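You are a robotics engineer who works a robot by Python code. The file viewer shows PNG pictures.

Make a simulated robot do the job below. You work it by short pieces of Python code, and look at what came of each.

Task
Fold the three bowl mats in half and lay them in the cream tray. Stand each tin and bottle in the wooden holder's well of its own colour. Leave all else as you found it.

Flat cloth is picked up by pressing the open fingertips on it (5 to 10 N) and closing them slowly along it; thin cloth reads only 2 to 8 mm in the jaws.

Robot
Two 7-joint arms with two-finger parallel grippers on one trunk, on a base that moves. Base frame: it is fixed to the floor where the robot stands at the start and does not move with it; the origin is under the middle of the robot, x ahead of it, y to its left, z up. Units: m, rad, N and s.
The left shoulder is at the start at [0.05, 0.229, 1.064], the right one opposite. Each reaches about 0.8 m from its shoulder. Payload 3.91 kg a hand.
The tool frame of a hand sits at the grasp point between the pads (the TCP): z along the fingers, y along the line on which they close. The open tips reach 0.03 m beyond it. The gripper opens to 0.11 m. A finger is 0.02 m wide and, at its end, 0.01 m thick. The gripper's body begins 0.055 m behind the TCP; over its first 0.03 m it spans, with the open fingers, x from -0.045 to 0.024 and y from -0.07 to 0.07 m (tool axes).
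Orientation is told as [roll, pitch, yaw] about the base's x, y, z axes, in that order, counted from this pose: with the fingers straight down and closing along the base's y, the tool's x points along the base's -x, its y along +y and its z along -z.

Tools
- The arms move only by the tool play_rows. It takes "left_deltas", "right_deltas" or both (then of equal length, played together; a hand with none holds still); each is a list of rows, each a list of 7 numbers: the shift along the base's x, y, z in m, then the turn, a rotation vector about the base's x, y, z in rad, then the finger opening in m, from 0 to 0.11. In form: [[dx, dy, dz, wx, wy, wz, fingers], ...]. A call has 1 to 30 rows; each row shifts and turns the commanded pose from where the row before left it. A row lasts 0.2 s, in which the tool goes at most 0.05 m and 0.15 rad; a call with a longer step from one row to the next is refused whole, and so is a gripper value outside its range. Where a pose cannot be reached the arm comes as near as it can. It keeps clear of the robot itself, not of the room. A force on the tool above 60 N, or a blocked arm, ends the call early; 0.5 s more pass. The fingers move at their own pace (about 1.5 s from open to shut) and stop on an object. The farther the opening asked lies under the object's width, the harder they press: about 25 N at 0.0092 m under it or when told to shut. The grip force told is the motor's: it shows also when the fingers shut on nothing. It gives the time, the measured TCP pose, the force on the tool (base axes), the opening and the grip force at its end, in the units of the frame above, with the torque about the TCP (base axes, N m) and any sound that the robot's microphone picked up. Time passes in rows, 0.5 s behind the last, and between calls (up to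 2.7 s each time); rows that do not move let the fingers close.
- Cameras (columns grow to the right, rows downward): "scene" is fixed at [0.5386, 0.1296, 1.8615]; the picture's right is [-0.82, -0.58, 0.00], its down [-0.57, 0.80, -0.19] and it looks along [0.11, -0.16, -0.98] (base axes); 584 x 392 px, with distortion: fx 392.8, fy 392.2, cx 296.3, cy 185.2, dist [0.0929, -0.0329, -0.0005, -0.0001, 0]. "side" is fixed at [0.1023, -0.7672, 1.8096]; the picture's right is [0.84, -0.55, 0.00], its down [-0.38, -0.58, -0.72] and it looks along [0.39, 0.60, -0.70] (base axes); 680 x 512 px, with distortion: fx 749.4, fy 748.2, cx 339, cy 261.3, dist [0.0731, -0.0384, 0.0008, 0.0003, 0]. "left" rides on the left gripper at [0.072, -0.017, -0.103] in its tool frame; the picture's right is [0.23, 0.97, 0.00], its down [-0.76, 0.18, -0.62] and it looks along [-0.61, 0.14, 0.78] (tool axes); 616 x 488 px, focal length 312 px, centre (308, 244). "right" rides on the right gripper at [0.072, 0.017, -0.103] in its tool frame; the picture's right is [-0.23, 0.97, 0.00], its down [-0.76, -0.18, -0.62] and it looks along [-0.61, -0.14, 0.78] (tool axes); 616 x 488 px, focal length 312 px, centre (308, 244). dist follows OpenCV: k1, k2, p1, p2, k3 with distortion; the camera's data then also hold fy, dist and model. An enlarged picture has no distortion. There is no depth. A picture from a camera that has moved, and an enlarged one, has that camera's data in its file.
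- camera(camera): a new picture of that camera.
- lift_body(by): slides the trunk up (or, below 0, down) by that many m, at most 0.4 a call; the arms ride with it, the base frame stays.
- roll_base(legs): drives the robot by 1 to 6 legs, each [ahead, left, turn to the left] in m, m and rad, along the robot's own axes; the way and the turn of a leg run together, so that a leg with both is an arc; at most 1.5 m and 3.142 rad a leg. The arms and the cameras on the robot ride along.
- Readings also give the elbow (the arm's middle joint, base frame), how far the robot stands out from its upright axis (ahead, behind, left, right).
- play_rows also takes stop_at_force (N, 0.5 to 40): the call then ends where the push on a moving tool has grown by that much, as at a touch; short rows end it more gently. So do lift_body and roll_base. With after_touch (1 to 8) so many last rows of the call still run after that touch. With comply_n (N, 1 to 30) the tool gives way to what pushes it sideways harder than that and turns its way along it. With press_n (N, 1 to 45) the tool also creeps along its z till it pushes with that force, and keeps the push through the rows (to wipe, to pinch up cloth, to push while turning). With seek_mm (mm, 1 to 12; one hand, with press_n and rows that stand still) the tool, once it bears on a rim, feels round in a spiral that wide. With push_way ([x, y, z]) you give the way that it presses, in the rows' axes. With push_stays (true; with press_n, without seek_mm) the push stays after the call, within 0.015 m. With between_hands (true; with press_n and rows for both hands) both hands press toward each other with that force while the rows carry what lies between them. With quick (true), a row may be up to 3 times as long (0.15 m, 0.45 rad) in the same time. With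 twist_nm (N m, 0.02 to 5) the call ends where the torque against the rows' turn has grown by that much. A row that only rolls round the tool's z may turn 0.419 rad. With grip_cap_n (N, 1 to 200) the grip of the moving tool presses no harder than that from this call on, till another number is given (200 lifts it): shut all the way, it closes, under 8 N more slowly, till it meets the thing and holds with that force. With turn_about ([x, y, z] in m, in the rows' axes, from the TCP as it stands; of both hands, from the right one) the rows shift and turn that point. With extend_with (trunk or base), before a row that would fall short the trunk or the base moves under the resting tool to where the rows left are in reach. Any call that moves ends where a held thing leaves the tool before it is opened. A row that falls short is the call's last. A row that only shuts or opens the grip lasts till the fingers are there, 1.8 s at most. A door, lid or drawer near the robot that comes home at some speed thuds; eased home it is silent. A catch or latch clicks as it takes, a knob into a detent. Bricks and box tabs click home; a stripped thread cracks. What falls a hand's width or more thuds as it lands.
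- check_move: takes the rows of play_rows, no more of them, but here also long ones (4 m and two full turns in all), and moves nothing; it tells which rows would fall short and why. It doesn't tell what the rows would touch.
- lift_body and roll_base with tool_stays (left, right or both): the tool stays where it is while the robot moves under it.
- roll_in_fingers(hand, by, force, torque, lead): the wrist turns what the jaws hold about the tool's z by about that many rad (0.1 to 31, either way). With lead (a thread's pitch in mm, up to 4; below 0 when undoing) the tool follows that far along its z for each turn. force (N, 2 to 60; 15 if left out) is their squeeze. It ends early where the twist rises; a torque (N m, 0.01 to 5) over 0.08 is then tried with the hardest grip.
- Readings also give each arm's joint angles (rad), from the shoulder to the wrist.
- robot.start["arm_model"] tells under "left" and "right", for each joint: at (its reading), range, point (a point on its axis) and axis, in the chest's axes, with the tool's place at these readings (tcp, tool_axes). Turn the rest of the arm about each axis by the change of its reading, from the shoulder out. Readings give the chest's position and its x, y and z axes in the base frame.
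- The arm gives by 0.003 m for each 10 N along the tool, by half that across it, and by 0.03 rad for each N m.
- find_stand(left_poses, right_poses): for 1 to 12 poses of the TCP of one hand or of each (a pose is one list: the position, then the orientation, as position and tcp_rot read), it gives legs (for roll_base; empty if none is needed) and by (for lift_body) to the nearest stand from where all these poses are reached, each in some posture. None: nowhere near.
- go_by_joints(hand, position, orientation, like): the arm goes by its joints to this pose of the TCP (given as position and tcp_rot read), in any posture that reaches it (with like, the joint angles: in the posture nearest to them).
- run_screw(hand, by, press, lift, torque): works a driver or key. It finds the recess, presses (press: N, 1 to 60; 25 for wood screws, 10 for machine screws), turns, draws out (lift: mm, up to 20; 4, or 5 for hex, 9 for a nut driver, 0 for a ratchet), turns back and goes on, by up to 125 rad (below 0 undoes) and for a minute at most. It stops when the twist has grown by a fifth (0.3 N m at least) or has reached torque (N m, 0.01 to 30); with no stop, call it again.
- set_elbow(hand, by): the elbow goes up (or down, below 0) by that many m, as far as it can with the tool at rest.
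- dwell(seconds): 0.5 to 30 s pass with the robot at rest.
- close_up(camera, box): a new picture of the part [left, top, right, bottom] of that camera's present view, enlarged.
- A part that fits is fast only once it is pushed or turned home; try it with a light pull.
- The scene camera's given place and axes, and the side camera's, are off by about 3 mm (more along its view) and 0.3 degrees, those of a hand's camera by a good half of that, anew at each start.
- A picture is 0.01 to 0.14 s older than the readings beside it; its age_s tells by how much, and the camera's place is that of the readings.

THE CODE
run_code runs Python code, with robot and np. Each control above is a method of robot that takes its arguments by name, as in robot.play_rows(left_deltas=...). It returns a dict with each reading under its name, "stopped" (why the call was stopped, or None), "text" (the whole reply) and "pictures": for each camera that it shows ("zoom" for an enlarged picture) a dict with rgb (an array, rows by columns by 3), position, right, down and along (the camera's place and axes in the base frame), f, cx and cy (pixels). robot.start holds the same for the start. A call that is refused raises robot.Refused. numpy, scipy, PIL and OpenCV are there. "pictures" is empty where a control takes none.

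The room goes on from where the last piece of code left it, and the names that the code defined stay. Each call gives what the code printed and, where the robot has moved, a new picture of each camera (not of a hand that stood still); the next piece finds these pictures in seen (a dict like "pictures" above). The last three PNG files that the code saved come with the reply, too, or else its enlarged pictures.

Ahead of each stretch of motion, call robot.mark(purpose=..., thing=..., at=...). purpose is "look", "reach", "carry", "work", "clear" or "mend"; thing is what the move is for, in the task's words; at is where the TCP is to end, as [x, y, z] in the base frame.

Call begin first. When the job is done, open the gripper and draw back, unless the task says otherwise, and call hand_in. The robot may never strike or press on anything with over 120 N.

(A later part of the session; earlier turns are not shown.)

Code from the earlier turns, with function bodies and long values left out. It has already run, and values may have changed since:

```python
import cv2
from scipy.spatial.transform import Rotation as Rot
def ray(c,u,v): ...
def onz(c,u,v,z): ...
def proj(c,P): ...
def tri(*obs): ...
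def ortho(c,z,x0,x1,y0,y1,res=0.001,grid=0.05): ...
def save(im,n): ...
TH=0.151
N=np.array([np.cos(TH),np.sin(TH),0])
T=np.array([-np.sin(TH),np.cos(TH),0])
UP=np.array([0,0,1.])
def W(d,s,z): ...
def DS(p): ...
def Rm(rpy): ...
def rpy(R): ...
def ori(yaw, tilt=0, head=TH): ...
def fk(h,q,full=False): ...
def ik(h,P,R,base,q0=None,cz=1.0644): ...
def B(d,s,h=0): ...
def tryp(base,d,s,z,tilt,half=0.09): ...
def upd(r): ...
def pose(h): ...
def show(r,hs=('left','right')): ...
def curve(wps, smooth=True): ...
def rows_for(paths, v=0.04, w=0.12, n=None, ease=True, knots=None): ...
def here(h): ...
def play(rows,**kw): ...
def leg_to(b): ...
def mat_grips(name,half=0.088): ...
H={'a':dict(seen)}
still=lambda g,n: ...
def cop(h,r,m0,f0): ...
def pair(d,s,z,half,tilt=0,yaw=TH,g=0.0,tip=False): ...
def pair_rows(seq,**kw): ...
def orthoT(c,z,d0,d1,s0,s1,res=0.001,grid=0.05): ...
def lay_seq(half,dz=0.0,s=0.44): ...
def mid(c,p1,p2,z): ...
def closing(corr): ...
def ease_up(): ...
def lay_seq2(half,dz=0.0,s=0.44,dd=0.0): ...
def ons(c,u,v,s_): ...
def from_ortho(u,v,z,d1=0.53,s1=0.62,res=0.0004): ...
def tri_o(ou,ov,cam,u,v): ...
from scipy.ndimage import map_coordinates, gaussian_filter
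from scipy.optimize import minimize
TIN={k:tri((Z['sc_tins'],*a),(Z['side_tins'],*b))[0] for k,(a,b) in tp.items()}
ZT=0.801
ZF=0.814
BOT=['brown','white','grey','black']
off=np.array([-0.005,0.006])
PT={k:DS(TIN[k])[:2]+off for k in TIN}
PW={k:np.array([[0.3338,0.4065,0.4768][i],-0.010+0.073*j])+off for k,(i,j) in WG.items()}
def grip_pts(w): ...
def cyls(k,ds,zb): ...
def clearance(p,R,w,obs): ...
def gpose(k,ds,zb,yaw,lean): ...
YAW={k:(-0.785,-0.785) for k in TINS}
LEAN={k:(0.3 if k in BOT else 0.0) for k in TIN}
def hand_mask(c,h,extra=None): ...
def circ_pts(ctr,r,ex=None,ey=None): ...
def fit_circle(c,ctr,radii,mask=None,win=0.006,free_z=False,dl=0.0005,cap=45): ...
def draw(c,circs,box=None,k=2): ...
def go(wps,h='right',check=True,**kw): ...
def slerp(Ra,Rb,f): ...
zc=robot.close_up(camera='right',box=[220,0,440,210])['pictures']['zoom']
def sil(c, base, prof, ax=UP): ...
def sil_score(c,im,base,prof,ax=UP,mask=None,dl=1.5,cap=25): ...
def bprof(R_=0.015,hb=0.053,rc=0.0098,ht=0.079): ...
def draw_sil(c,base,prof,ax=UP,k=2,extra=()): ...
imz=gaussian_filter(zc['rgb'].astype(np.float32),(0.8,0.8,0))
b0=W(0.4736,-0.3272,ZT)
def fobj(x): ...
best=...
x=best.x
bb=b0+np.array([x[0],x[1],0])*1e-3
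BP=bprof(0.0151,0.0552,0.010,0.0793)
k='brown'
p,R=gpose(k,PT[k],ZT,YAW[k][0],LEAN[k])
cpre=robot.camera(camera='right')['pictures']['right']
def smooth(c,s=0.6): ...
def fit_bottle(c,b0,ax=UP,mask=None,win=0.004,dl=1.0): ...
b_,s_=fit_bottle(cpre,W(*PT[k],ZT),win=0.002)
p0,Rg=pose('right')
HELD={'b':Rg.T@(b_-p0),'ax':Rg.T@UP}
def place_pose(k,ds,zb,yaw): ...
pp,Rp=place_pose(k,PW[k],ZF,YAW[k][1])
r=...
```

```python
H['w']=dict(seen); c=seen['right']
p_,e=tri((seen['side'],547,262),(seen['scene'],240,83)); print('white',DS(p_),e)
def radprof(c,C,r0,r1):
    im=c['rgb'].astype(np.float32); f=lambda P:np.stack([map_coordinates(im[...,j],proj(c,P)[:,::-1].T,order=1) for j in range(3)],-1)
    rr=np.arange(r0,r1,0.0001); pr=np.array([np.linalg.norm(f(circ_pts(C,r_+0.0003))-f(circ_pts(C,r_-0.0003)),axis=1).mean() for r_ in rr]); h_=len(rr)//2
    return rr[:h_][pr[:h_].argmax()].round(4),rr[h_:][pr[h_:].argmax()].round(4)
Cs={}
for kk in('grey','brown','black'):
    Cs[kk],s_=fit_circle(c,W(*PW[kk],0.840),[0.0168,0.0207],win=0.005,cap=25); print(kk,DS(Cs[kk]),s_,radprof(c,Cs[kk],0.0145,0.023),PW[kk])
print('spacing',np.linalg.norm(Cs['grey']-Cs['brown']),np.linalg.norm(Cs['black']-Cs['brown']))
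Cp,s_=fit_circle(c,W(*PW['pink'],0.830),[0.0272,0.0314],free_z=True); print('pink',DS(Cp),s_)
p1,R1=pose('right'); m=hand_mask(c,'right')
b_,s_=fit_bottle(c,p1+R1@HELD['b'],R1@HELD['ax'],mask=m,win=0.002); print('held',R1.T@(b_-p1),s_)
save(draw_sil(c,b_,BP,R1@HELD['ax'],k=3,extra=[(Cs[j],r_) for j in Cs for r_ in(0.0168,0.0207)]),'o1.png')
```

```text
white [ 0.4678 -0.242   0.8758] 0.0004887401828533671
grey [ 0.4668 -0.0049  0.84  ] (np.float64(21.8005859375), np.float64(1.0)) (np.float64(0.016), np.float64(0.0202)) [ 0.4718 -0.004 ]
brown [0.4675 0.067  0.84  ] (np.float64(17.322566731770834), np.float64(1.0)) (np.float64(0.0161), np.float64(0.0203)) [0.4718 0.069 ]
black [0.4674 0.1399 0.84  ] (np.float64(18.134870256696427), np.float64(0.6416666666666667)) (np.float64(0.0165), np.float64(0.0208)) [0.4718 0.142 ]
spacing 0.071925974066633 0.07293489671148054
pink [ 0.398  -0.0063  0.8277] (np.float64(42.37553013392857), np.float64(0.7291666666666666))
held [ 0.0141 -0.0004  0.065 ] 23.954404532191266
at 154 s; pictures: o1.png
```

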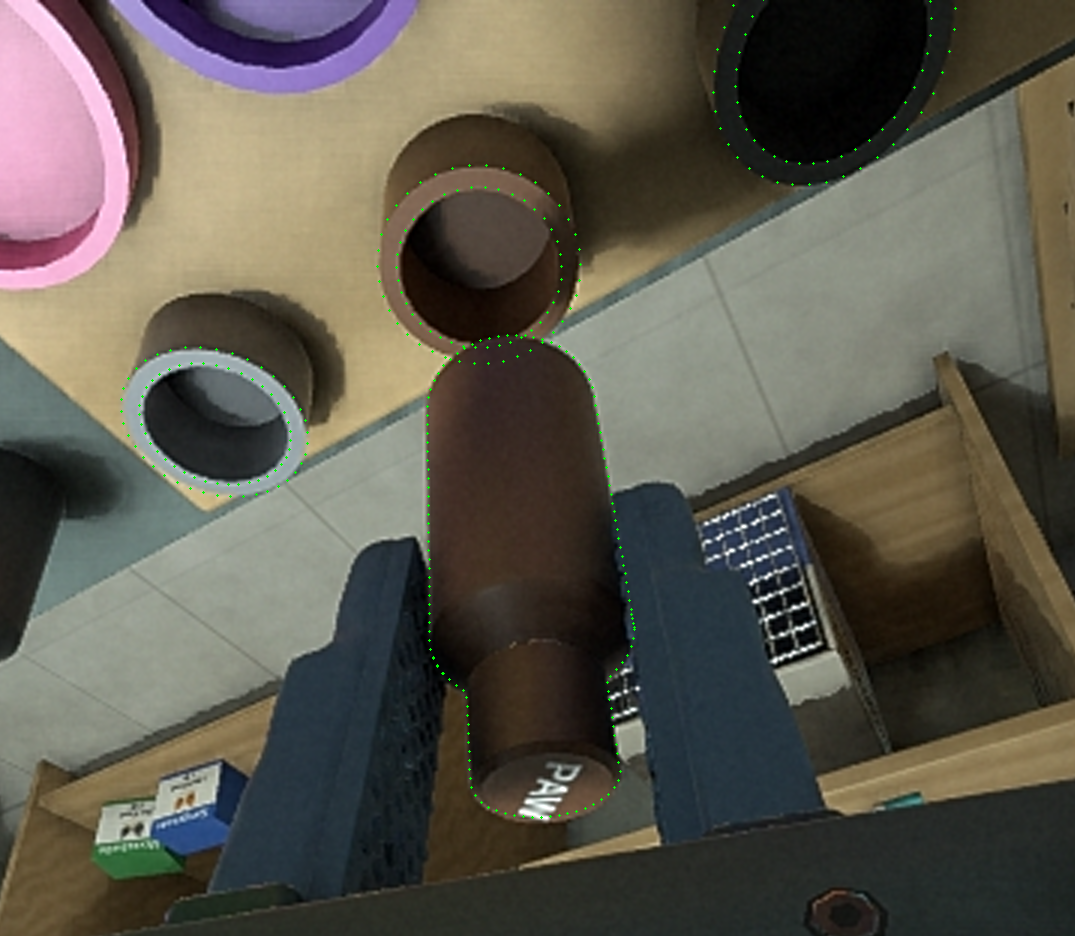

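```python
ZRB=0.838; RB=[0.0162,0.0205]
Cw,s_=fit_circle(c,W(*PW[k],ZRB),RB,win=0.006,cap=25); print(DS(Cw),s_)
HELD['b']=R1.T@(b_-p1)
pp,Rp=place_pose(k,DS(Cw)[:2],ZRB+0.007,YAW[k][1])
r=go([(pp,Rp,0.0)],n=5); show(r,['right']); print(DS(pp))
c=robot.camera(camera='right')['pictures']['right']; p1,R1=pose('right')
bb=p1+R1@HELD['b']; ax=R1@HELD['ax']
m=hand_mask(c,'right',extra=[np.vstack([circ_pts(bb,0.016),circ_pts(bb+ax*0.06,0.016)])])
C2,s_=fit_circle(c,Cw,RB,mask=m,win=0.002,cap=25); print('well',DS(C2),s_,'bottle',DS(bb),'axis',ax)
print('two-view',DS(tri((H['w']['right'],*proj(H['w']['right'],Cw)[0]),(c,*proj(c,C2)[0]))[0]))
save(draw_sil(c,bb,BP,ax,k=3,extra=[(C2,r_) for r_ in RB]),'o1.png')
```

```text
[0.4681 0.0668 0.838 ] (np.float64(20.211234537760415), np.float64(1.0))
t 155.7 stopped None base [0.2108, 0.0659, 0.708] chest z 1.0682
  right dsz [0.4633 0.0686 0.9113] rot [0.008, -0.3, -0.148] F [-0.4, 0.0, -0.3] w 0.0287 g 11.6 q [1.799, 0.927, -1.836, 1.443, -1.719, 1.436, -1.768]
  | right joints allow a turn about the tool's z of: [4.712, -1.222] / stops so far: 1
[0.4627 0.0689 0.9113]
well [0.4683 0.066  0.838 ] (np.float64(20.277785894438978), np.float64(0.5291666666666667)) bottle [0.4688 0.067  0.845 ] axis [-0.0018 -0.0055  1.    ]
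two-view [0.4669 0.0671 0.8403]
at 156 s; pictures: scene, right, side, o1.png
```

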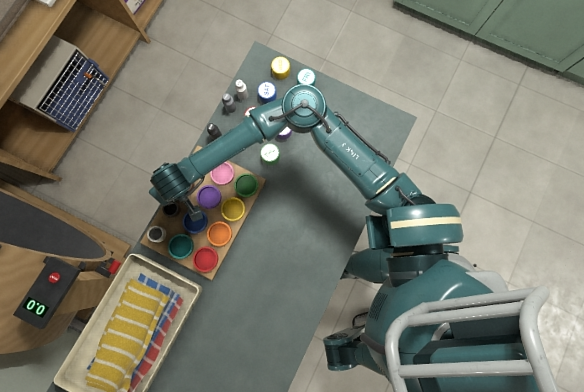

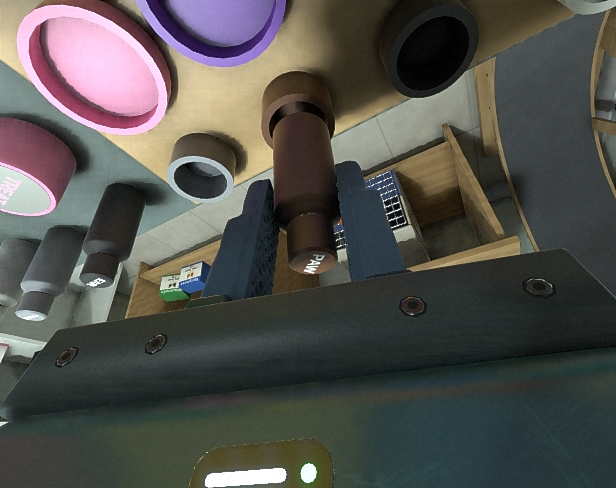

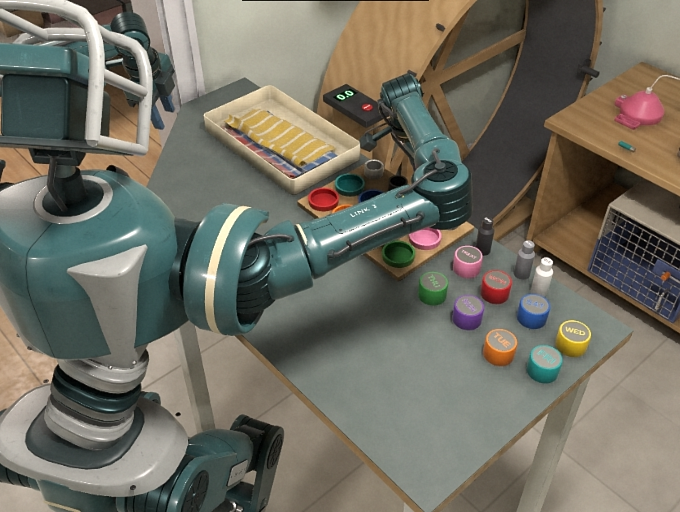

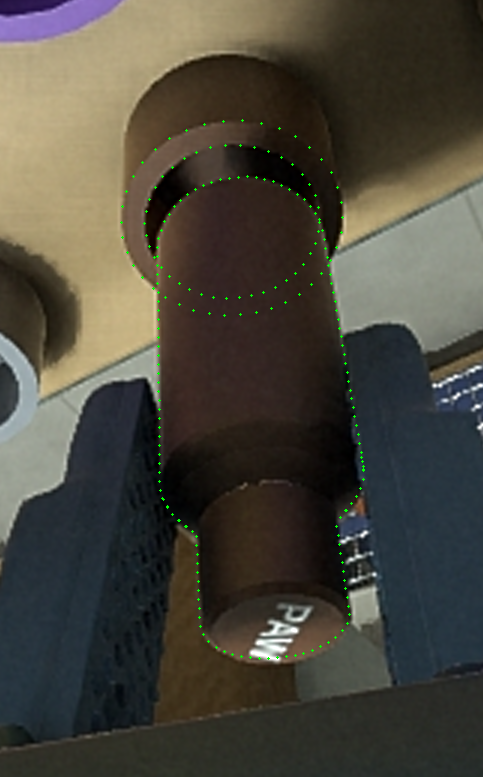

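```python
def insert(corr,depth,f=4.5):
    rows=[[float(corr[0]),float(corr[1]),-0.002,0,0,0,0.0]]; left=depth-0.002
    n=int(np.ceil(left/0.005)); rows+=[[0,0,-left/n,0,0,0,0.0]]*n
    r=play({'right_deltas':rows},stop_at_force=f); p1,R1=pose('right'); return r,p1+R1@HELD['b']
corr=C2-bb-N*0.0002
r,bb=insert(corr,bb[2]-0.808); show(r,['right']); print('base',DS(bb))
```

```text
t 158.1 stopped stopped in row 9 (right hand): the force on the tool changed by as much as was asked; the commanded pose now lies on the row's line, as far along as the tool got base [0.2108, 0.0659, 0.708] chest z 1.0682
  right dsz [0.4631 0.0674 0.881 ] rot [0.009, -0.302, -0.15] F [0.1, -0.2, 0.5] w 0.0287 g 11.8 q [1.744, 0.932, -1.847, 1.45, -1.749, 1.379, -1.745]
  | right joints allow a turn about the tool's z of: [4.712, -1.222] / stops so far: 1 / stopped in row 9 (right hand): the force on the tool changed by as much as was asked; the commanded pose now lies on the row's line, as far along as the tool got
base [0.4688 0.0658 0.8147]
at 158 s; pictures: scene, right, side
```

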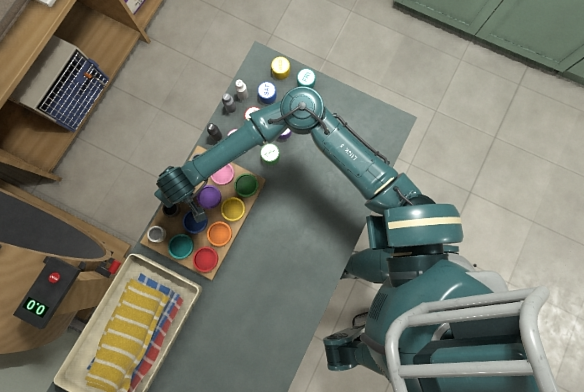

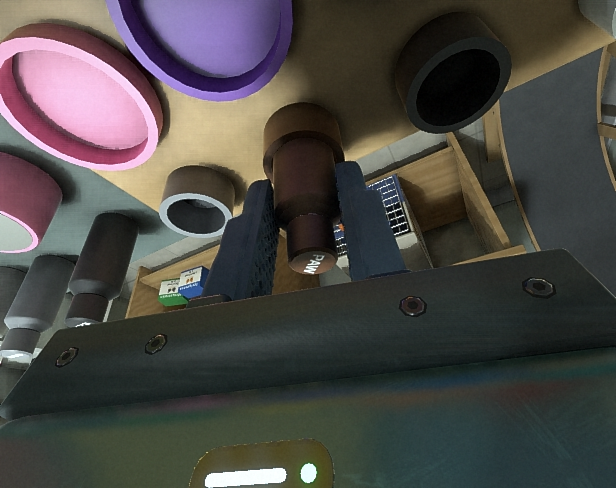

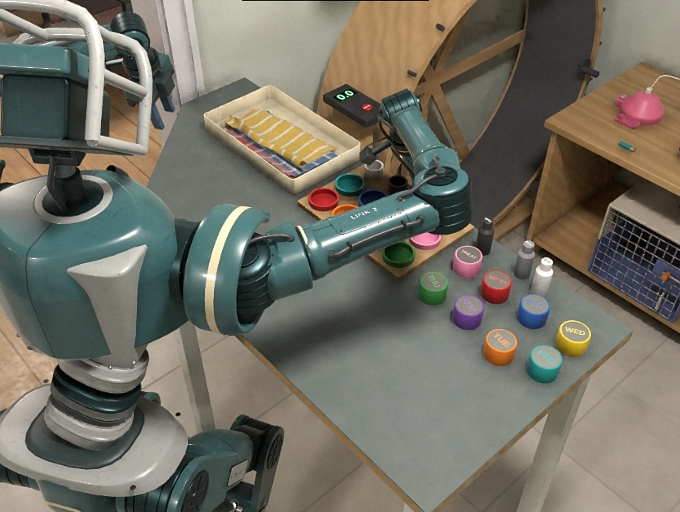

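```python
ZF=0.8145
for kk in PW: PW[kk]=PW[kk]+np.array([-0.0033,-0.003])
PT['white']=np.array([0.4678,-0.242])+off
DONE=['brown']
def obs_all(k):
    return [(j,c_) for j in TIN if j not in DONE and j!=k for c_ in cyls(j,PT[j],ZT)]+[(j,c_) for j in DONE if j!=k for c_ in cyls(j,PW[j],ZF)]+[(j+'W',(PW[j],0.0205 if j in BOT else 0.0315,0,0.839 if j in BOT else 0.829)) for j in TIN if j!=k]
for y in(-1.4,-1.2,-1.05,-0.9,-0.6): print(y,clearance(*gpose('white',PT['white'],ZT,y,0.3),0.042,obs_all('white')))
YAW['white']=(-1.1,-0.1)
def hover_of(k):
    p,R=gpose(k,PT[k],ZT,YAW[k][0],LEAN[k]); return p,R,p-R[:,2]*(0.068 if k in BOT else 0.055)
def release_and_next(k,nxt):
    p0,R0_=pose('right'); wo=0.038 if k in BOT else 0.058
    upz=0.968 if k in BOT else 0.94
    robot.mark(purpose='clear',thing=k+(' bottle' if k in BOT else ' tin'),at=list(p0-R0_[:,2]*0.06))
    r=play({'right_deltas':still(wo,1)})
    if r['right_width']<wo-0.003: r=play({'right_deltas':still(wo,1)})
    print('opened',r['right_width'],r['right_wrist_force'])
    p,R,hv=hover_of(nxt); wn=0.044 if nxt in BOT else 0.063
    robot.mark(purpose='reach',thing=nxt+(' bottle' if nxt in BOT else ' tin'),at=list(p))
    a_=p0-R0_[:,2]*(0.035 if k in BOT else 0.028); b_=p0-R0_[:,2]*(0.07 if k in BOT else 0.055); b_=b_+(hv-b_)*np.array([0.06,0.06,0])
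    m_=(b_+hv)/2; m_[2]=max(b_[2],hv[2])+0.012
    if k in BOT or nxt in BOT: m_=m_-N*0.015
    r=go([(a_,R0_,wo),(b_,slerp(R0_,R,0.03),wo),(m_,slerp(R0_,R,0.55),wn),(hv,R,wn)],v=0.038); show(r,['right'])
    return r
r=release_and_next('brown','white')
```

```text
-1.4 (0.0071, 'blue')
-1.2 (0.0092, 'blue')
-1.05 (0.0059, 'grey')
-0.9 (-0.0005, 'grey')
-0.6 (-0.0055, 'grey')
opened 0.0377 [-0.4, -0.3, -0.1]
t 161.5 stopped None base [0.2108, 0.0659, 0.708] chest z 1.0682
  right dsz [ 0.4513 -0.214   0.932 ] rot [-0.005, -0.3, -0.944] F [-0.5, 0.0, 0.2] w 0.0437 g 0.1 q [1.869, 1.442, -1.768, 1.422, -1.848, 1.693, -1.55]
  | right joints allow a turn about the tool's z of: [4.538, -1.396] / stops so far: 1
at 162 s; pictures: scene, right, side
```

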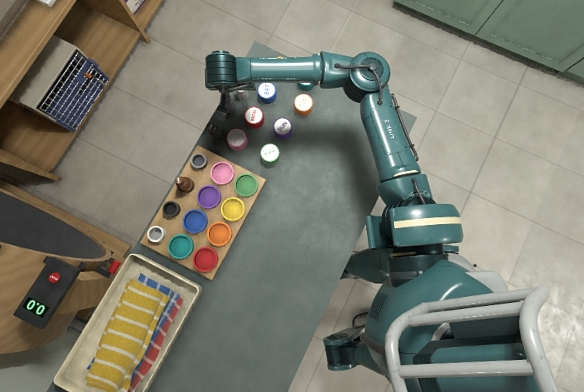

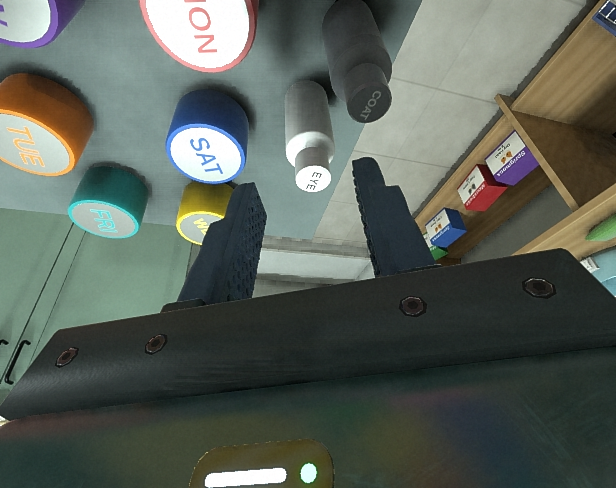

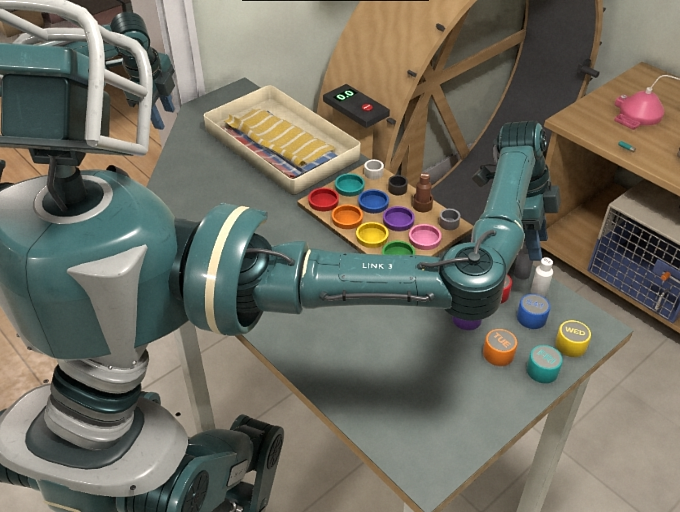

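```python
c=seen['right']; m=hand_mask(c,'right'); k='white'
bw,s1=fit_bottle(c,W(*PT['white'],ZT),mask=m); bg,s2=fit_bottle(c,W(*PT['grey'],ZT),mask=m)
Cb,s3=fit_circle(c,W(*PT['blue'],0.841),[0.0222],mask=m)
print(DS(bw),s1,PT['white'],DS(bg),s2,PT['grey'],DS(Cb),s3,PT['blue'])
PT['white']=DS(bw)[:2]; PT['grey']=DS(bg)[:2]
for y in(-1.4,-1.3,-1.2,-1.1):
    p,R=gpose('white',PT['white'],ZT,y,0.3)
    print(y,[clearance(p-R[:,2]*t_,R,0.042,obs_all('white')) for t_ in(0,0.015,0.03,0.045)])
save(draw_sil(c,bw,BP,k=3,extra=[(Cb,0.0222),(bg+UP*0.0793,0.01)]),'o1.png')
```

```text
[ 0.4638 -0.2358  0.801 ] 21.59851752387153 [ 0.4628 -0.236 ] [ 0.4764 -0.1854  0.801 ] 21.834149222088676 [ 0.4767 -0.1861] [ 0.4007 -0.2651  0.841 ] (np.float64(44.351481119791664), np.float64(1.0)) [ 0.4025 -0.2663]
-1.4 [(0.0082, 'blue'), (0.0156, 'grey'), (0.0156, 'grey'), (0.0156, 'grey')]
-1.3 [(0.0092, 'blue'), (0.0135, 'grey'), (0.0135, 'grey'), (0.0135, 'grey')]
-1.2 [(0.0102, 'blue'), (0.0108, 'grey'), (0.0108, 'grey'), (0.0109, 'grey')]
-1.1 [(0.008, 'grey'), (0.008, 'grey'), (0.008, 'grey'), (0.0079, 'grey')]
at 162 s; pictures: o1.png
```

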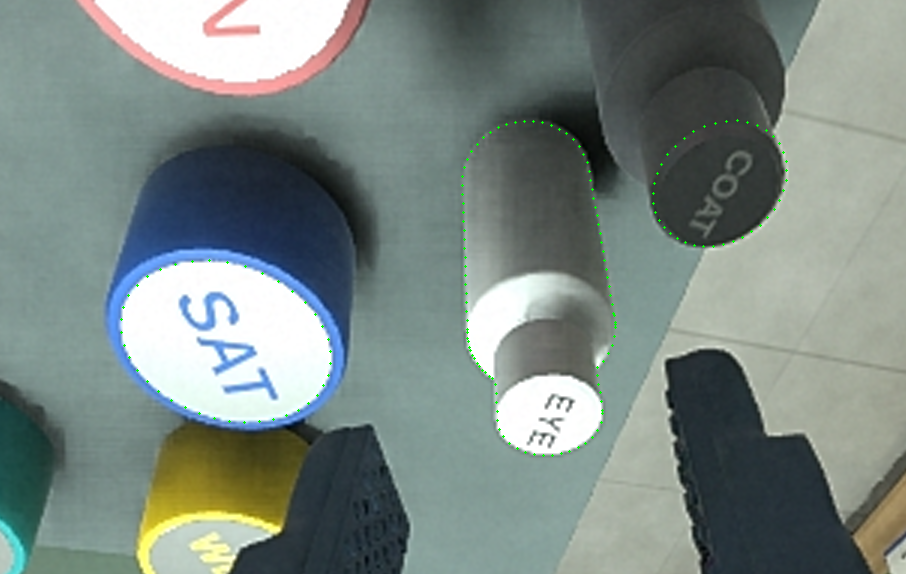

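```python
def nm(k): return k+(' bottle' if k in BOT else ' tin')
def path_clear(wps,k,held,**pk):
    rw=rows_for({'right':[here('right')]+wps},**pk)['right_deltas']; p,R=pose('right'); obs=obs_all(k); best=(9,None,0)
    for i,row in enumerate(rw):
        for f in(0.5,0.5):
            p=p+np.array(row[:3])*f; R=Rot.from_rotvec(np.array(row[3:6])*f).as_matrix()@R
            c_=clearance(p,R,max(row[6],0.03 if k in BOT else 0.05) if held else row[6],obs)
            if c_[0]<best[0]: best=(c_[0],c_[1],i)
            if held:
                b=DS(p+R@HELD['b']); rr=0.0151 if k in BOT else 0.0253
                for j,(cc,r_,z0,z1) in obs:
                    dr=np.linalg.norm(b[:2]-cc)-r_-rr; dz=b[2]-z1; d=np.hypot(dr,dz) if dr>0 and dz>0 else max(dr,dz)
                    if d<best[0]: best=(round(float(d),4),'held-'+j,i)
    return best
def fit_tin(c,g,mask,win=0.005): return fit_circle(c,g,[0.0222],mask=mask,win=win)
def pick(k):
    global HELD
    p,R=gpose(k,PT[k],ZT,YAW[k][0],LEAN[k]); wn=0.042 if k in BOT else 0.062
    cl=path_clear([(p,R,wn)],k,False,v=0.018); print('way down',cl); assert cl[0]>0.004
    p_now=pose('right')[0]; mid_=p-R[:,2]*0.03
    r=go([(mid_,R,wn),(p,R,wn)],v=0.018)
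    r=play({'right_deltas':still(0.0,1)},grip_cap_n=12); show(r,['right'])
    if r['right_finger_force']<8: r=play({'right_deltas':still(0.0,1)}); show(r,['right'])
    assert abs(r['right_width']-(0.029 if k in BOT else 0.049))<0.003 and r['right_finger_force']>8
    c=robot.camera(camera='right')['pictures']['right']; p0,Rg=pose('right'); m=hand_mask(c,'right')
    if k in BOT: b_,s_=fit_bottle(c,W(*PT[k],ZT),mask=m,win=0.002)
    else: C,s_=fit_tin(c,W(*PT[k],ZT+0.040),m,0.003); b_=C-UP*0.040
    HELD={'b':Rg.T@(b_-p0),'ax':Rg.T@UP}; print('in hand',HELD['b'],s_)
def carry(k):
    p0,Rg=pose('right'); pp,Rp=place_pose(k,PW[k],ZF,YAW[k][1])
    robot.mark(purpose='carry',thing=nm(k),at=list(pp))
    a0,a1=DS(p0),DS(pp); u=(pp-p0)*[1,1,0]; L=np.linalg.norm(u); u/=L
    if k in BOT:
        wps=[(p0+UP*0.075,Rg,0.0),(p0+UP*0.112+u*0.035,slerp(Rg,Rp,0.1),0.0),(pp*[1,1,0]-u*0.06-N*0.005+UP*(p0[2]+0.114),slerp(Rg,Rp,0.88),0.0),(pp+UP*0.066,Rp,0.0)]
    else:
        wps=[(p0+UP*0.04,Rg,0.0),(p0+UP*0.072+u*0.03,slerp(Rg,Rp,0.1),0.0),(pp*[1,1,0]-u*0.04+UP*(p0[2]+0.08),slerp(Rg,Rp,0.9),0.0),(pp+UP*0.056,Rp,0.0)]
    cl=path_clear(wps,k,True,v=0.036); print('carry clearance',cl); assert cl[0]>0.005
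    r=go(wps,v=0.036); show(r,['right']); return r
def look_well(k,c=None,win=0.005,g=None):
    c=c or robot.camera(camera='right')['pictures']['right']; p1,R1=pose('right'); bb=p1+R1@HELD['b']; ax=R1@HELD['ax']
    m0=hand_mask(c,'right')
    if k in BOT:
        b_,s1=fit_bottle(c,bb,ax,mask=m0,win=0.001); ex=[np.vstack([circ_pts(b_,0.016),circ_pts(b_+ax*0.06,0.016)])]
    else:
        C,s1=fit_tin(c,bb+ax*0.04,m0,0.0015); b_=C-ax*0.04; ex=[np.vstack([circ_pts(b_,0.0262),circ_pts(C,0.0262)])]
    slip=R1.T@(b_-bb); m=hand_mask(c,'right',extra=ex)
    rad=RB if k in BOT else RT; zr=ZRB if k in BOT else ZRT
    Cw,s2=fit_circle(c,W(*PW[k],zr) if g is None else g,rad,mask=m,win=win,cap=25)
    print('well',DS(Cw),s2,'guess',PW[k],'held at',DS(b_),'slip',slip,s1)
    if k in BOT: im=draw_sil(c,b_,BP,ax,k=3,extra=[(Cw,r_) for r_ in rad])
    else: im=draw(c,[(Cw,r_) for r_ in rad]+[(b_+ax*0.04,0.0222),(b_,0.025)],k=3)
    save(im,'fit.png'); return Cw,b_,slip
RT=[0.0271,0.0313]; ZRT=0.828
YAW['white']=(-1.22,-0.1)
pick('white'); carry('white'); Cw,b_,slip=look_well('white')
```

```text
way down (0.0087, 'grey', 1)
t 164.4 stopped None base [0.2108, 0.0659, 0.708] chest z 1.0687
  right dsz [ 0.4616 -0.2306  0.8677] rot [0.002, -0.3, -1.073] F [-0.2, 0.1, 0.2] w 0.0288 g 12.3 q [1.794, 1.415, -1.901, 1.328, -1.81, 1.508, -1.438]
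  | right joints allow a turn about the tool's z of: [4.363, -1.571] / stops so far: 1
in hand [ 0.0141 -0.      0.0654] 20.154965209960938
carry clearance (0.0133, 'grey', 0)
t 168.5 stopped None base [0.2108, 0.0659, 0.708] chest z 1.068
  right dsz [0.4624 0.2134 0.9472] rot [0.0, -0.306, 0.052] F [-0.5, -0.2, -0.2] w 0.0287 g 12.2 q [1.765, 0.524, -1.731, 1.096, -1.681, 1.485, -1.922]
  | right joints allow a turn about the tool's z of: [4.887, -1.047] / stops so far: 1
well [0.4684 0.2119 0.838 ] (np.float64(24.440145303914836), np.float64(0.7583333333333333)) guess [0.4685 0.212 ] held at [0.4683 0.2123 0.8805] slip [ 0.0002 -0.0004 -0.0001] 19.044720458984376
at 168 s; pictures: scene, right, side, fit.png
```

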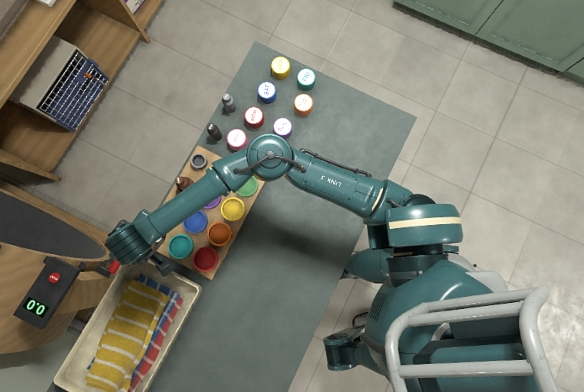

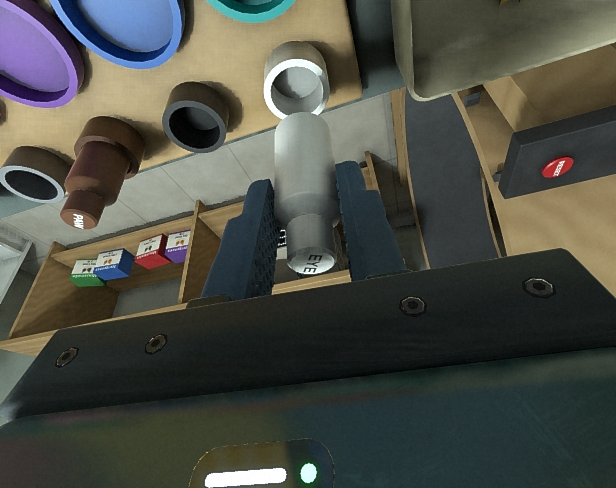

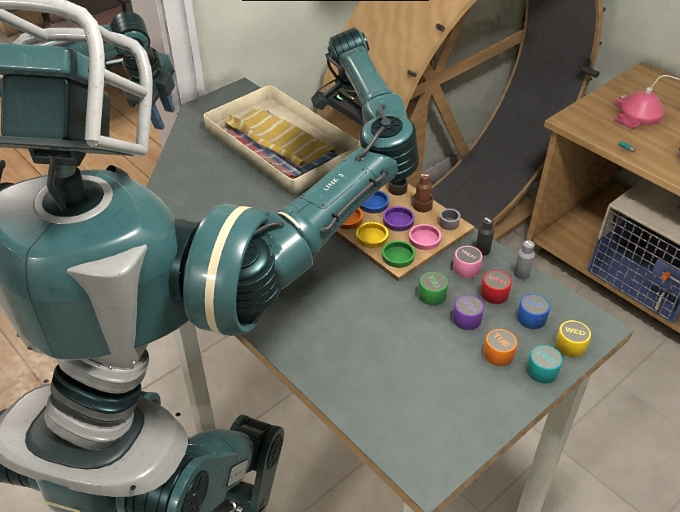

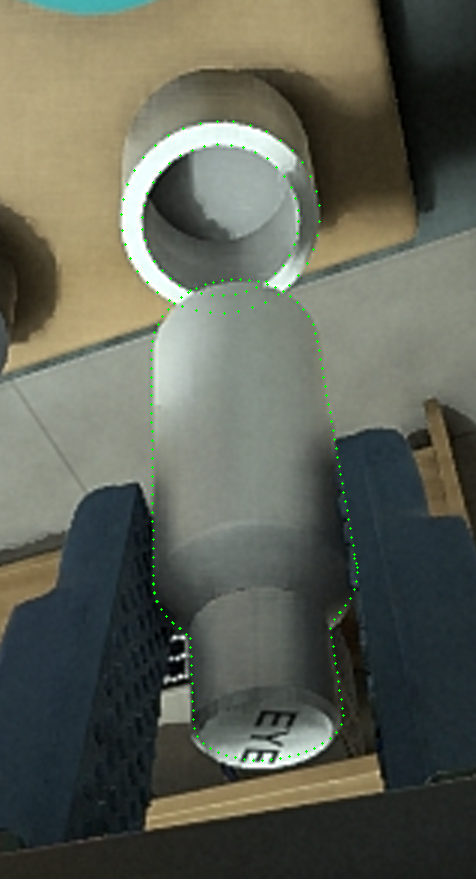

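```python
def place(k,Cw,slip):
    HELD['b']=HELD['b']+slip*0.7
    zr=ZRB if k in BOT else ZRT
    pp,Rp=place_pose(k,DS(Cw)[:2],zr+0.006,YAW[k][1])
    r=go([(pp,Rp,0.0)],n=5)
    C2,b_,sl=look_well(k,win=0.002,g=Cw)
    tgt=C2 if np.linalg.norm(C2-Cw)<0.0022 else Cw
    p1,R1=pose('right'); bb=p1+R1@HELD['b']; bb=(bb+b_)/2
    corr=(tgt-bb)*[1,1,0]; print('corr',corr)
    r,bb=insert(corr,bb[2]-(ZF-0.005)); show(r,['right']); print('base',DS(bb))
    ok=abs(bb[2]-ZF)<0.003 and r['stopped'] is not None
    if ok: PW[k]=DS(tgt)[:2]; DONE.append(k)
    return ok
def look_item(k):
    c=robot.camera(camera='right')['pictures']['right']; m=hand_mask(c,'right')
    if k in BOT: b,s_=fit_bottle(c,W(*PT[k],ZT),mask=m); save(draw_sil(c,b,BP,k=3),'item.png')
    else: b,s_=fit_tin(c,W(*PT[k],ZT+0.04),m); save(draw(c,[(b,0.0222),(b,0.025),(b-UP*0.04,0.025)],k=3),'item.png')
    print(k,'at',DS(b),s_,'guess',PT[k]); return b,s_
if place('white',Cw,slip):
    release_and_next('white','grey'); b,s_=look_item('grey')
```

```text
well [0.4685 0.2112 0.838 ] (np.float64(23.529606516768293), np.float64(0.5125)) guess [0.4685 0.212 ] held at [0.4694 0.2116 0.8437] slip [-0.0006 -0.      0.0002] 19.53200954861111
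corr [-0.0005 -0.0005 -0.    ]
t 172.1 stopped stopped in row 8 (right hand): the force on the tool changed by as much as was asked; the commanded pose now lies on the row's line, as far along as the tool got base [0.2108, 0.0659, 0.708] chest z 1.0679
  right dsz [0.4631 0.2121 0.8813] rot [0.002, -0.297, 0.049] F [-0.4, 0.0, 0.8] w 0.0287 g 12.4 q [1.656, 0.532, -1.756, 1.11, -1.724, 1.379, -1.883]
  | right joints allow a turn about the tool's z of: [4.887, -1.047] / stops so far: 1 / stopped in row 8 (right hand): the force on the tool changed by as much as was asked; the commanded pose now lies on the row's line, as far along as the tool got
base [0.4685 0.2113 0.8146]
opened 0.0377 [-0.5, -0.2, 0.1]
t 175.9 stopped None base [0.2108, 0.0659, 0.708] chest z 1.068
  right dsz [ 0.4546 -0.1728  0.9316] rot [0.002, -0.3, -0.401] F [-0.4, 0.0, -0.1] w 0.0437 g 0.2 q [1.812, 1.468, -1.695, 1.543, -1.827, 1.567, -1.979]
  | right joints allow a turn about the tool's z of: [4.887, -0.873] / stops so far: 1
grey at [ 0.4753 -0.1868  0.801 ] 21.84861472800926 guess [ 0.4764 -0.1854]
at 176 s; pictures: scene, right, side, fit.png, item.png
```

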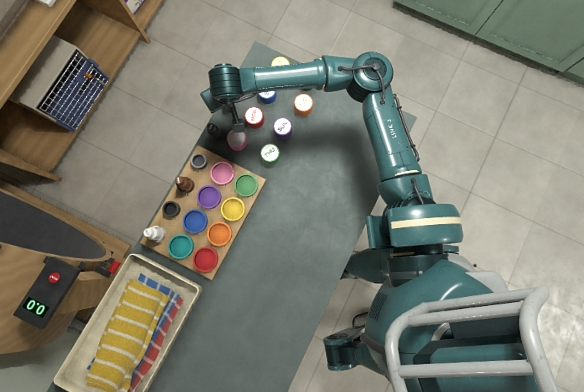

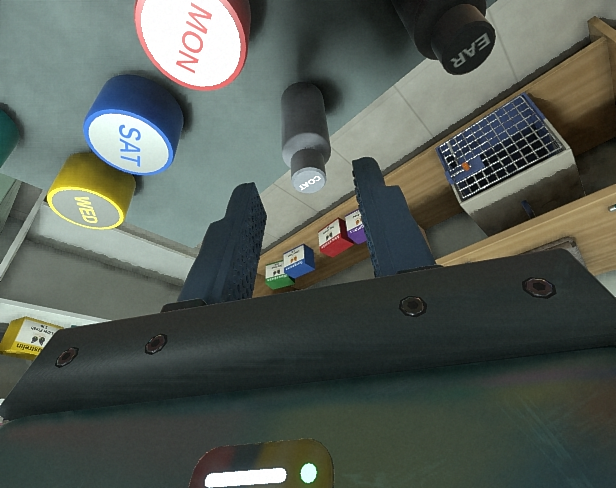

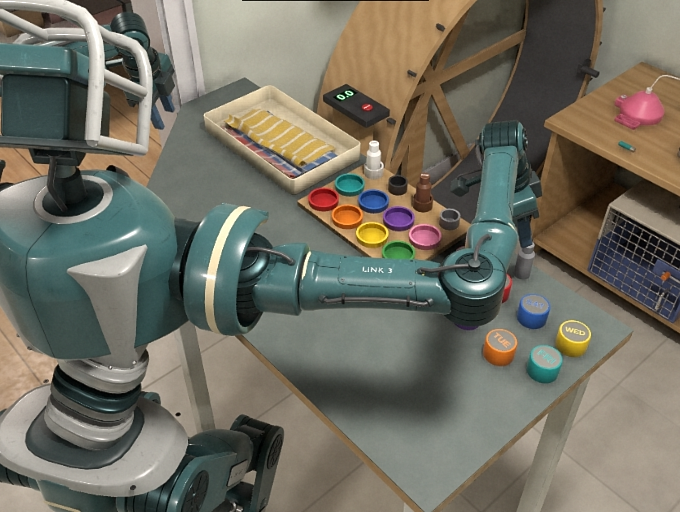

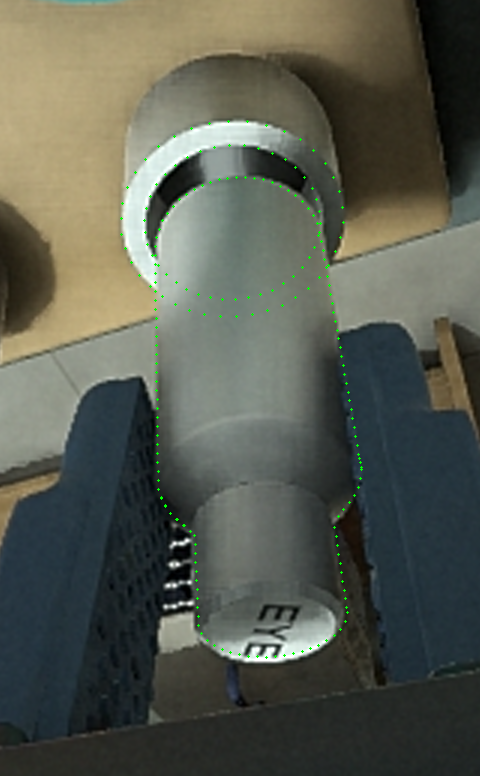

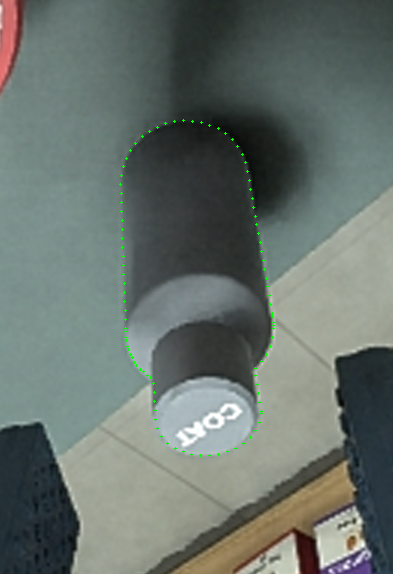

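```python
PT['grey']=DS(b)[:2]; YAW['grey']=(-0.55,-0.5)
pick('grey'); carry('grey'); Cw,b_,slip=look_well('grey')
```

```text
way down (0.0287, 'black', 5)
t 178.8 stopped None base [0.2108, 0.0659, 0.708] chest z 1.068
  right dsz [ 0.4713 -0.1841  0.8677] rot [-0.005, -0.299, -0.4] F [-0.3, -0.3, 0.0] w 0.0287 g 12.6 q [1.676, 1.443, -1.751, 1.454, -1.824, 1.375, -1.99]
  | right joints allow a turn about the tool's z of: [4.887, -0.873] / stops so far: 1
in hand [ 0.0139 -0.0002  0.0655] 19.75761748523247
carry clearance (0.0303, 'held-black', 5)
t 181.3 stopped None base [0.2108, 0.0659, 0.708] chest z 1.0683
  right dsz [ 0.4623 -0.0028  0.9465] rot [0.002, -0.297, -0.344] F [-0.2, 0.0, -0.8] w 0.0287 g 12.3 q [1.84, 1.079, -1.761, 1.489, -1.744, 1.588, -1.705]
  | right joints allow a turn about the tool's z of: [4.712, -1.222] / stops so far: 1
well [ 0.4686 -0.0061  0.838 ] (np.float64(22.408320367673024), np.float64(0.7375)) guess [ 0.4685 -0.007 ] held at [ 0.4677 -0.006   0.8798] slip [-0.0003 -0.0002  0.0001] 23.658189561631943
at 181 s; pictures: scene, right, side, fit.png
```

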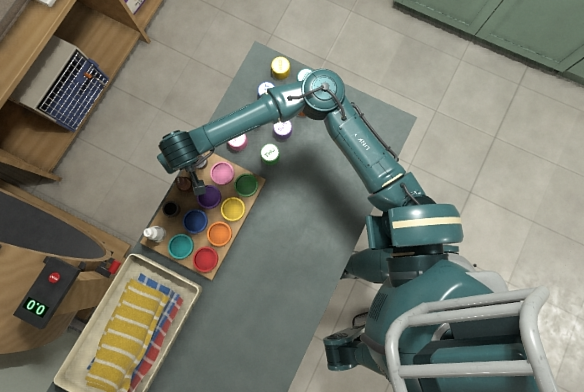

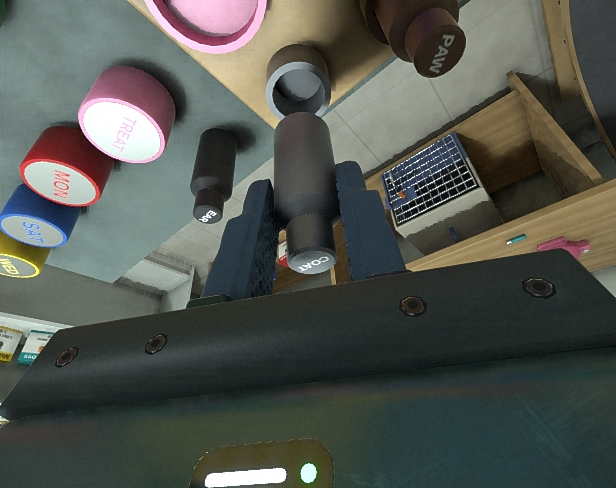

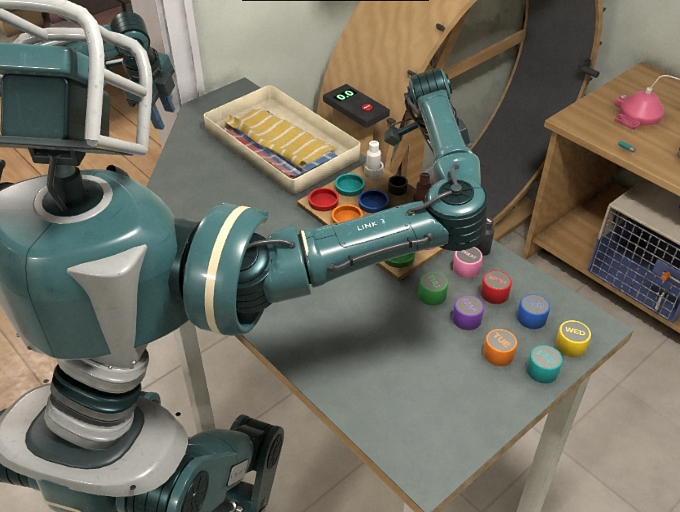

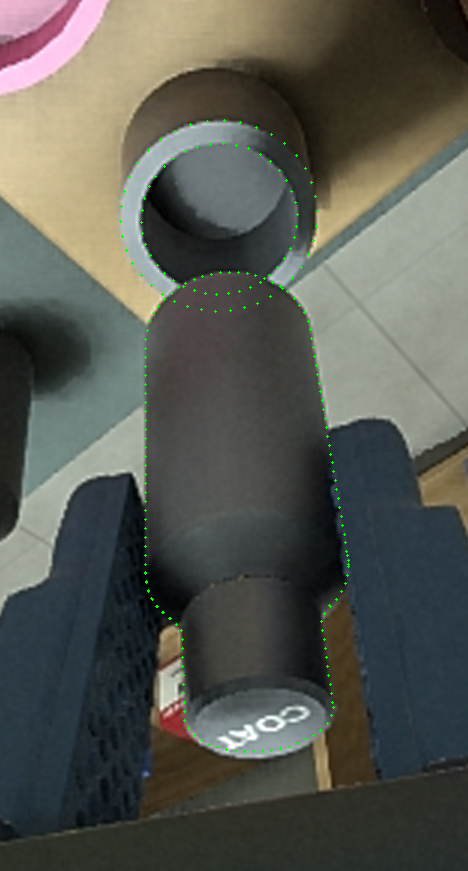

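```python
YAW['black']=(-0.35,-0.3)
if place('grey',Cw,slip):
    release_and_next('grey','black'); b,s_=look_item('black')
```

```text
well [ 0.4682 -0.0065  0.838 ] (np.float64(20.164241790771484), np.float64(0.5333333333333333)) guess [ 0.4685 -0.007 ] held at [ 0.4685 -0.0073  0.8446] slip [ 0.0007 -0.0001 -0.0002] 23.156907988757624
corr [-0.0008  0.0008 -0.    ]
t 184.1 stopped stopped in row 5 (right hand): the force on the tool changed by as much as was asked; the commanded pose now lies on the row's line, as far along as the tool got base [0.2108, 0.0659, 0.708] chest z 1.0683
  right dsz [ 0.4635 -0.0027  0.9011] rot [-0.002, -0.307, -0.354] F [-0.2, -0.2, -0.6] w 0.0287 g 11.6 q [1.752, 1.082, -1.782, 1.503, -1.791, 1.499, -1.656]
  | right joints allow a turn about the tool's z of: [4.712, -1.222] / stops so far: 1 / stopped in row 5 (right hand): the force on the tool changed by as much as was asked; the commanded pose now lies on the row's line, as far along as the tool got
base [ 0.4691 -0.0064  0.8345]
at 184 s; pictures: scene, right, side, fit.png
```

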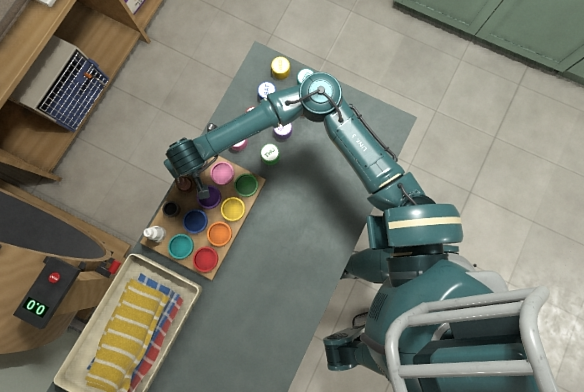

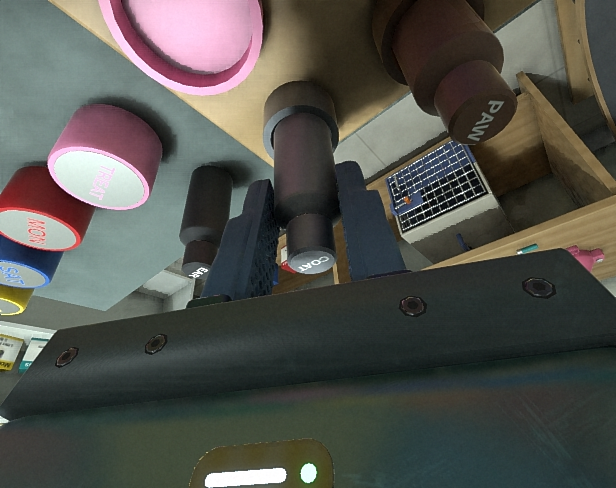

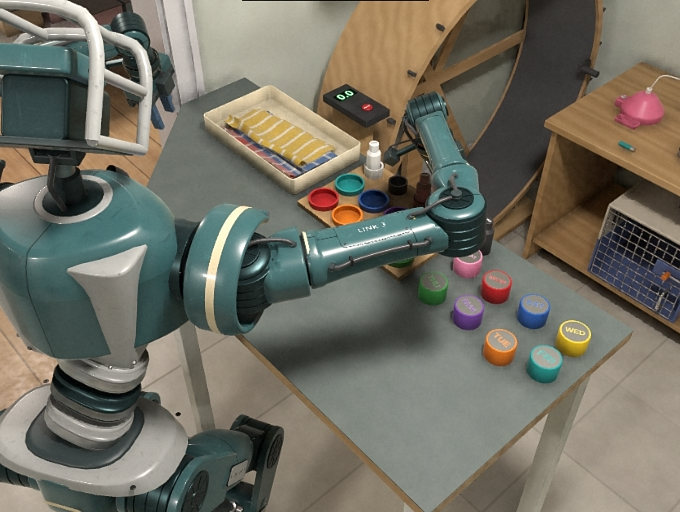

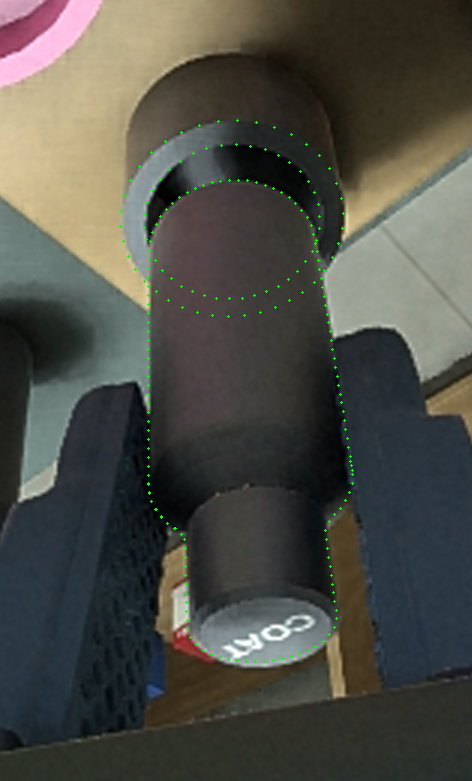

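```python
zc=robot.close_up(camera='right',box=[240,60,370,190])['pictures']['zoom']
C2,b_,sl=look_well('grey',win=0.002,g=Cw)
save(zc['rgb'],'a.png')
```

```text
well [ 0.4686 -0.0065  0.838 ] (np.float64(21.691793619791667), np.float64(0.3125)) guess [ 0.4685 -0.007 ] held at [ 0.4689 -0.006   0.8345] slip [ 0.0004  0.0003 -0.0001] 21.01340964988426
at 184 s; pictures: fit.png, a.png
```

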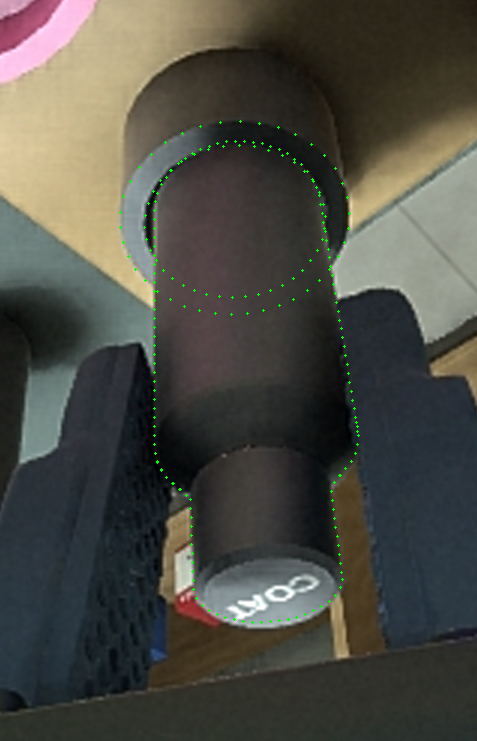

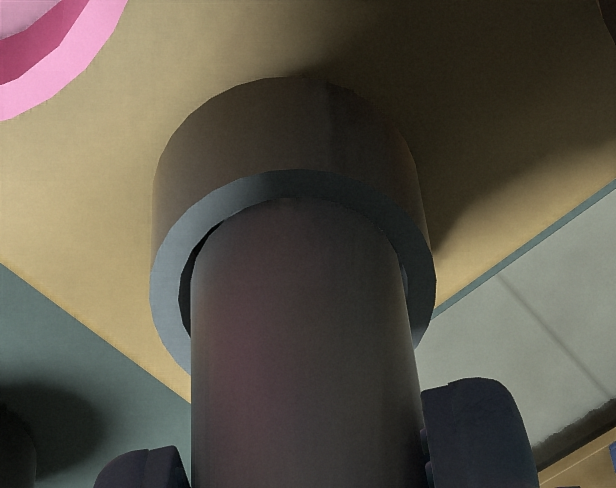

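```python
r,bb=insert((C2-b_)*[1,1,0],b_[2]-(ZF-0.005)); show(r,['right']); print('base',DS(bb))
if abs(bb[2]-ZF)<0.003 and r['stopped']:
    PW['grey']=DS(C2)[:2]; DONE.append('grey')
    release_and_next('grey','black'); b,s_=look_item('black')
```

```text
t 186.0 stopped stopped in row 6 (right hand): the force on the tool changed by as much as was asked; the commanded pose now lies on the row's line, as far along as the tool got base [0.2108, 0.0659, 0.708] chest z 1.0683
  right dsz [ 0.4633 -0.0035  0.8813] rot [0.003, -0.302, -0.356] F [0.5, -0.6, 0.5] w 0.0287 g 12.2 q [1.712, 1.089, -1.785, 1.504, -1.801, 1.456, -1.646]
  | right joints allow a turn about the tool's z of: [4.712, -1.222] / stops so far: 1 / stopped in row 6 (right hand): the force on the tool changed by as much as was asked; the commanded pose now lies on the row's line, as far along as the tool got
base [ 0.4689 -0.0068  0.8146]
opened 0.0377 [-0.4, 0.0, 0.1]
t 188.4 stopped None base [0.2108, 0.0659, 0.708] chest z 1.0683
  right dsz [ 0.4493 -0.0857  0.9322] rot [-0.006, -0.302, -0.192] F [-0.7, 0.3, 0.1] w 0.0438 g 0.1 q [1.808, 1.339, -1.714, 1.623, -1.792, 1.545, -1.969]
  | right joints allow a turn about the tool's z of: [4.887, -1.047] / stops so far: 1
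black at [ 0.4706 -0.0959  0.801 ] 23.170226490825687 guess [ 0.4726 -0.0942]
at 188 s; pictures: scene, right, side, item.png
```

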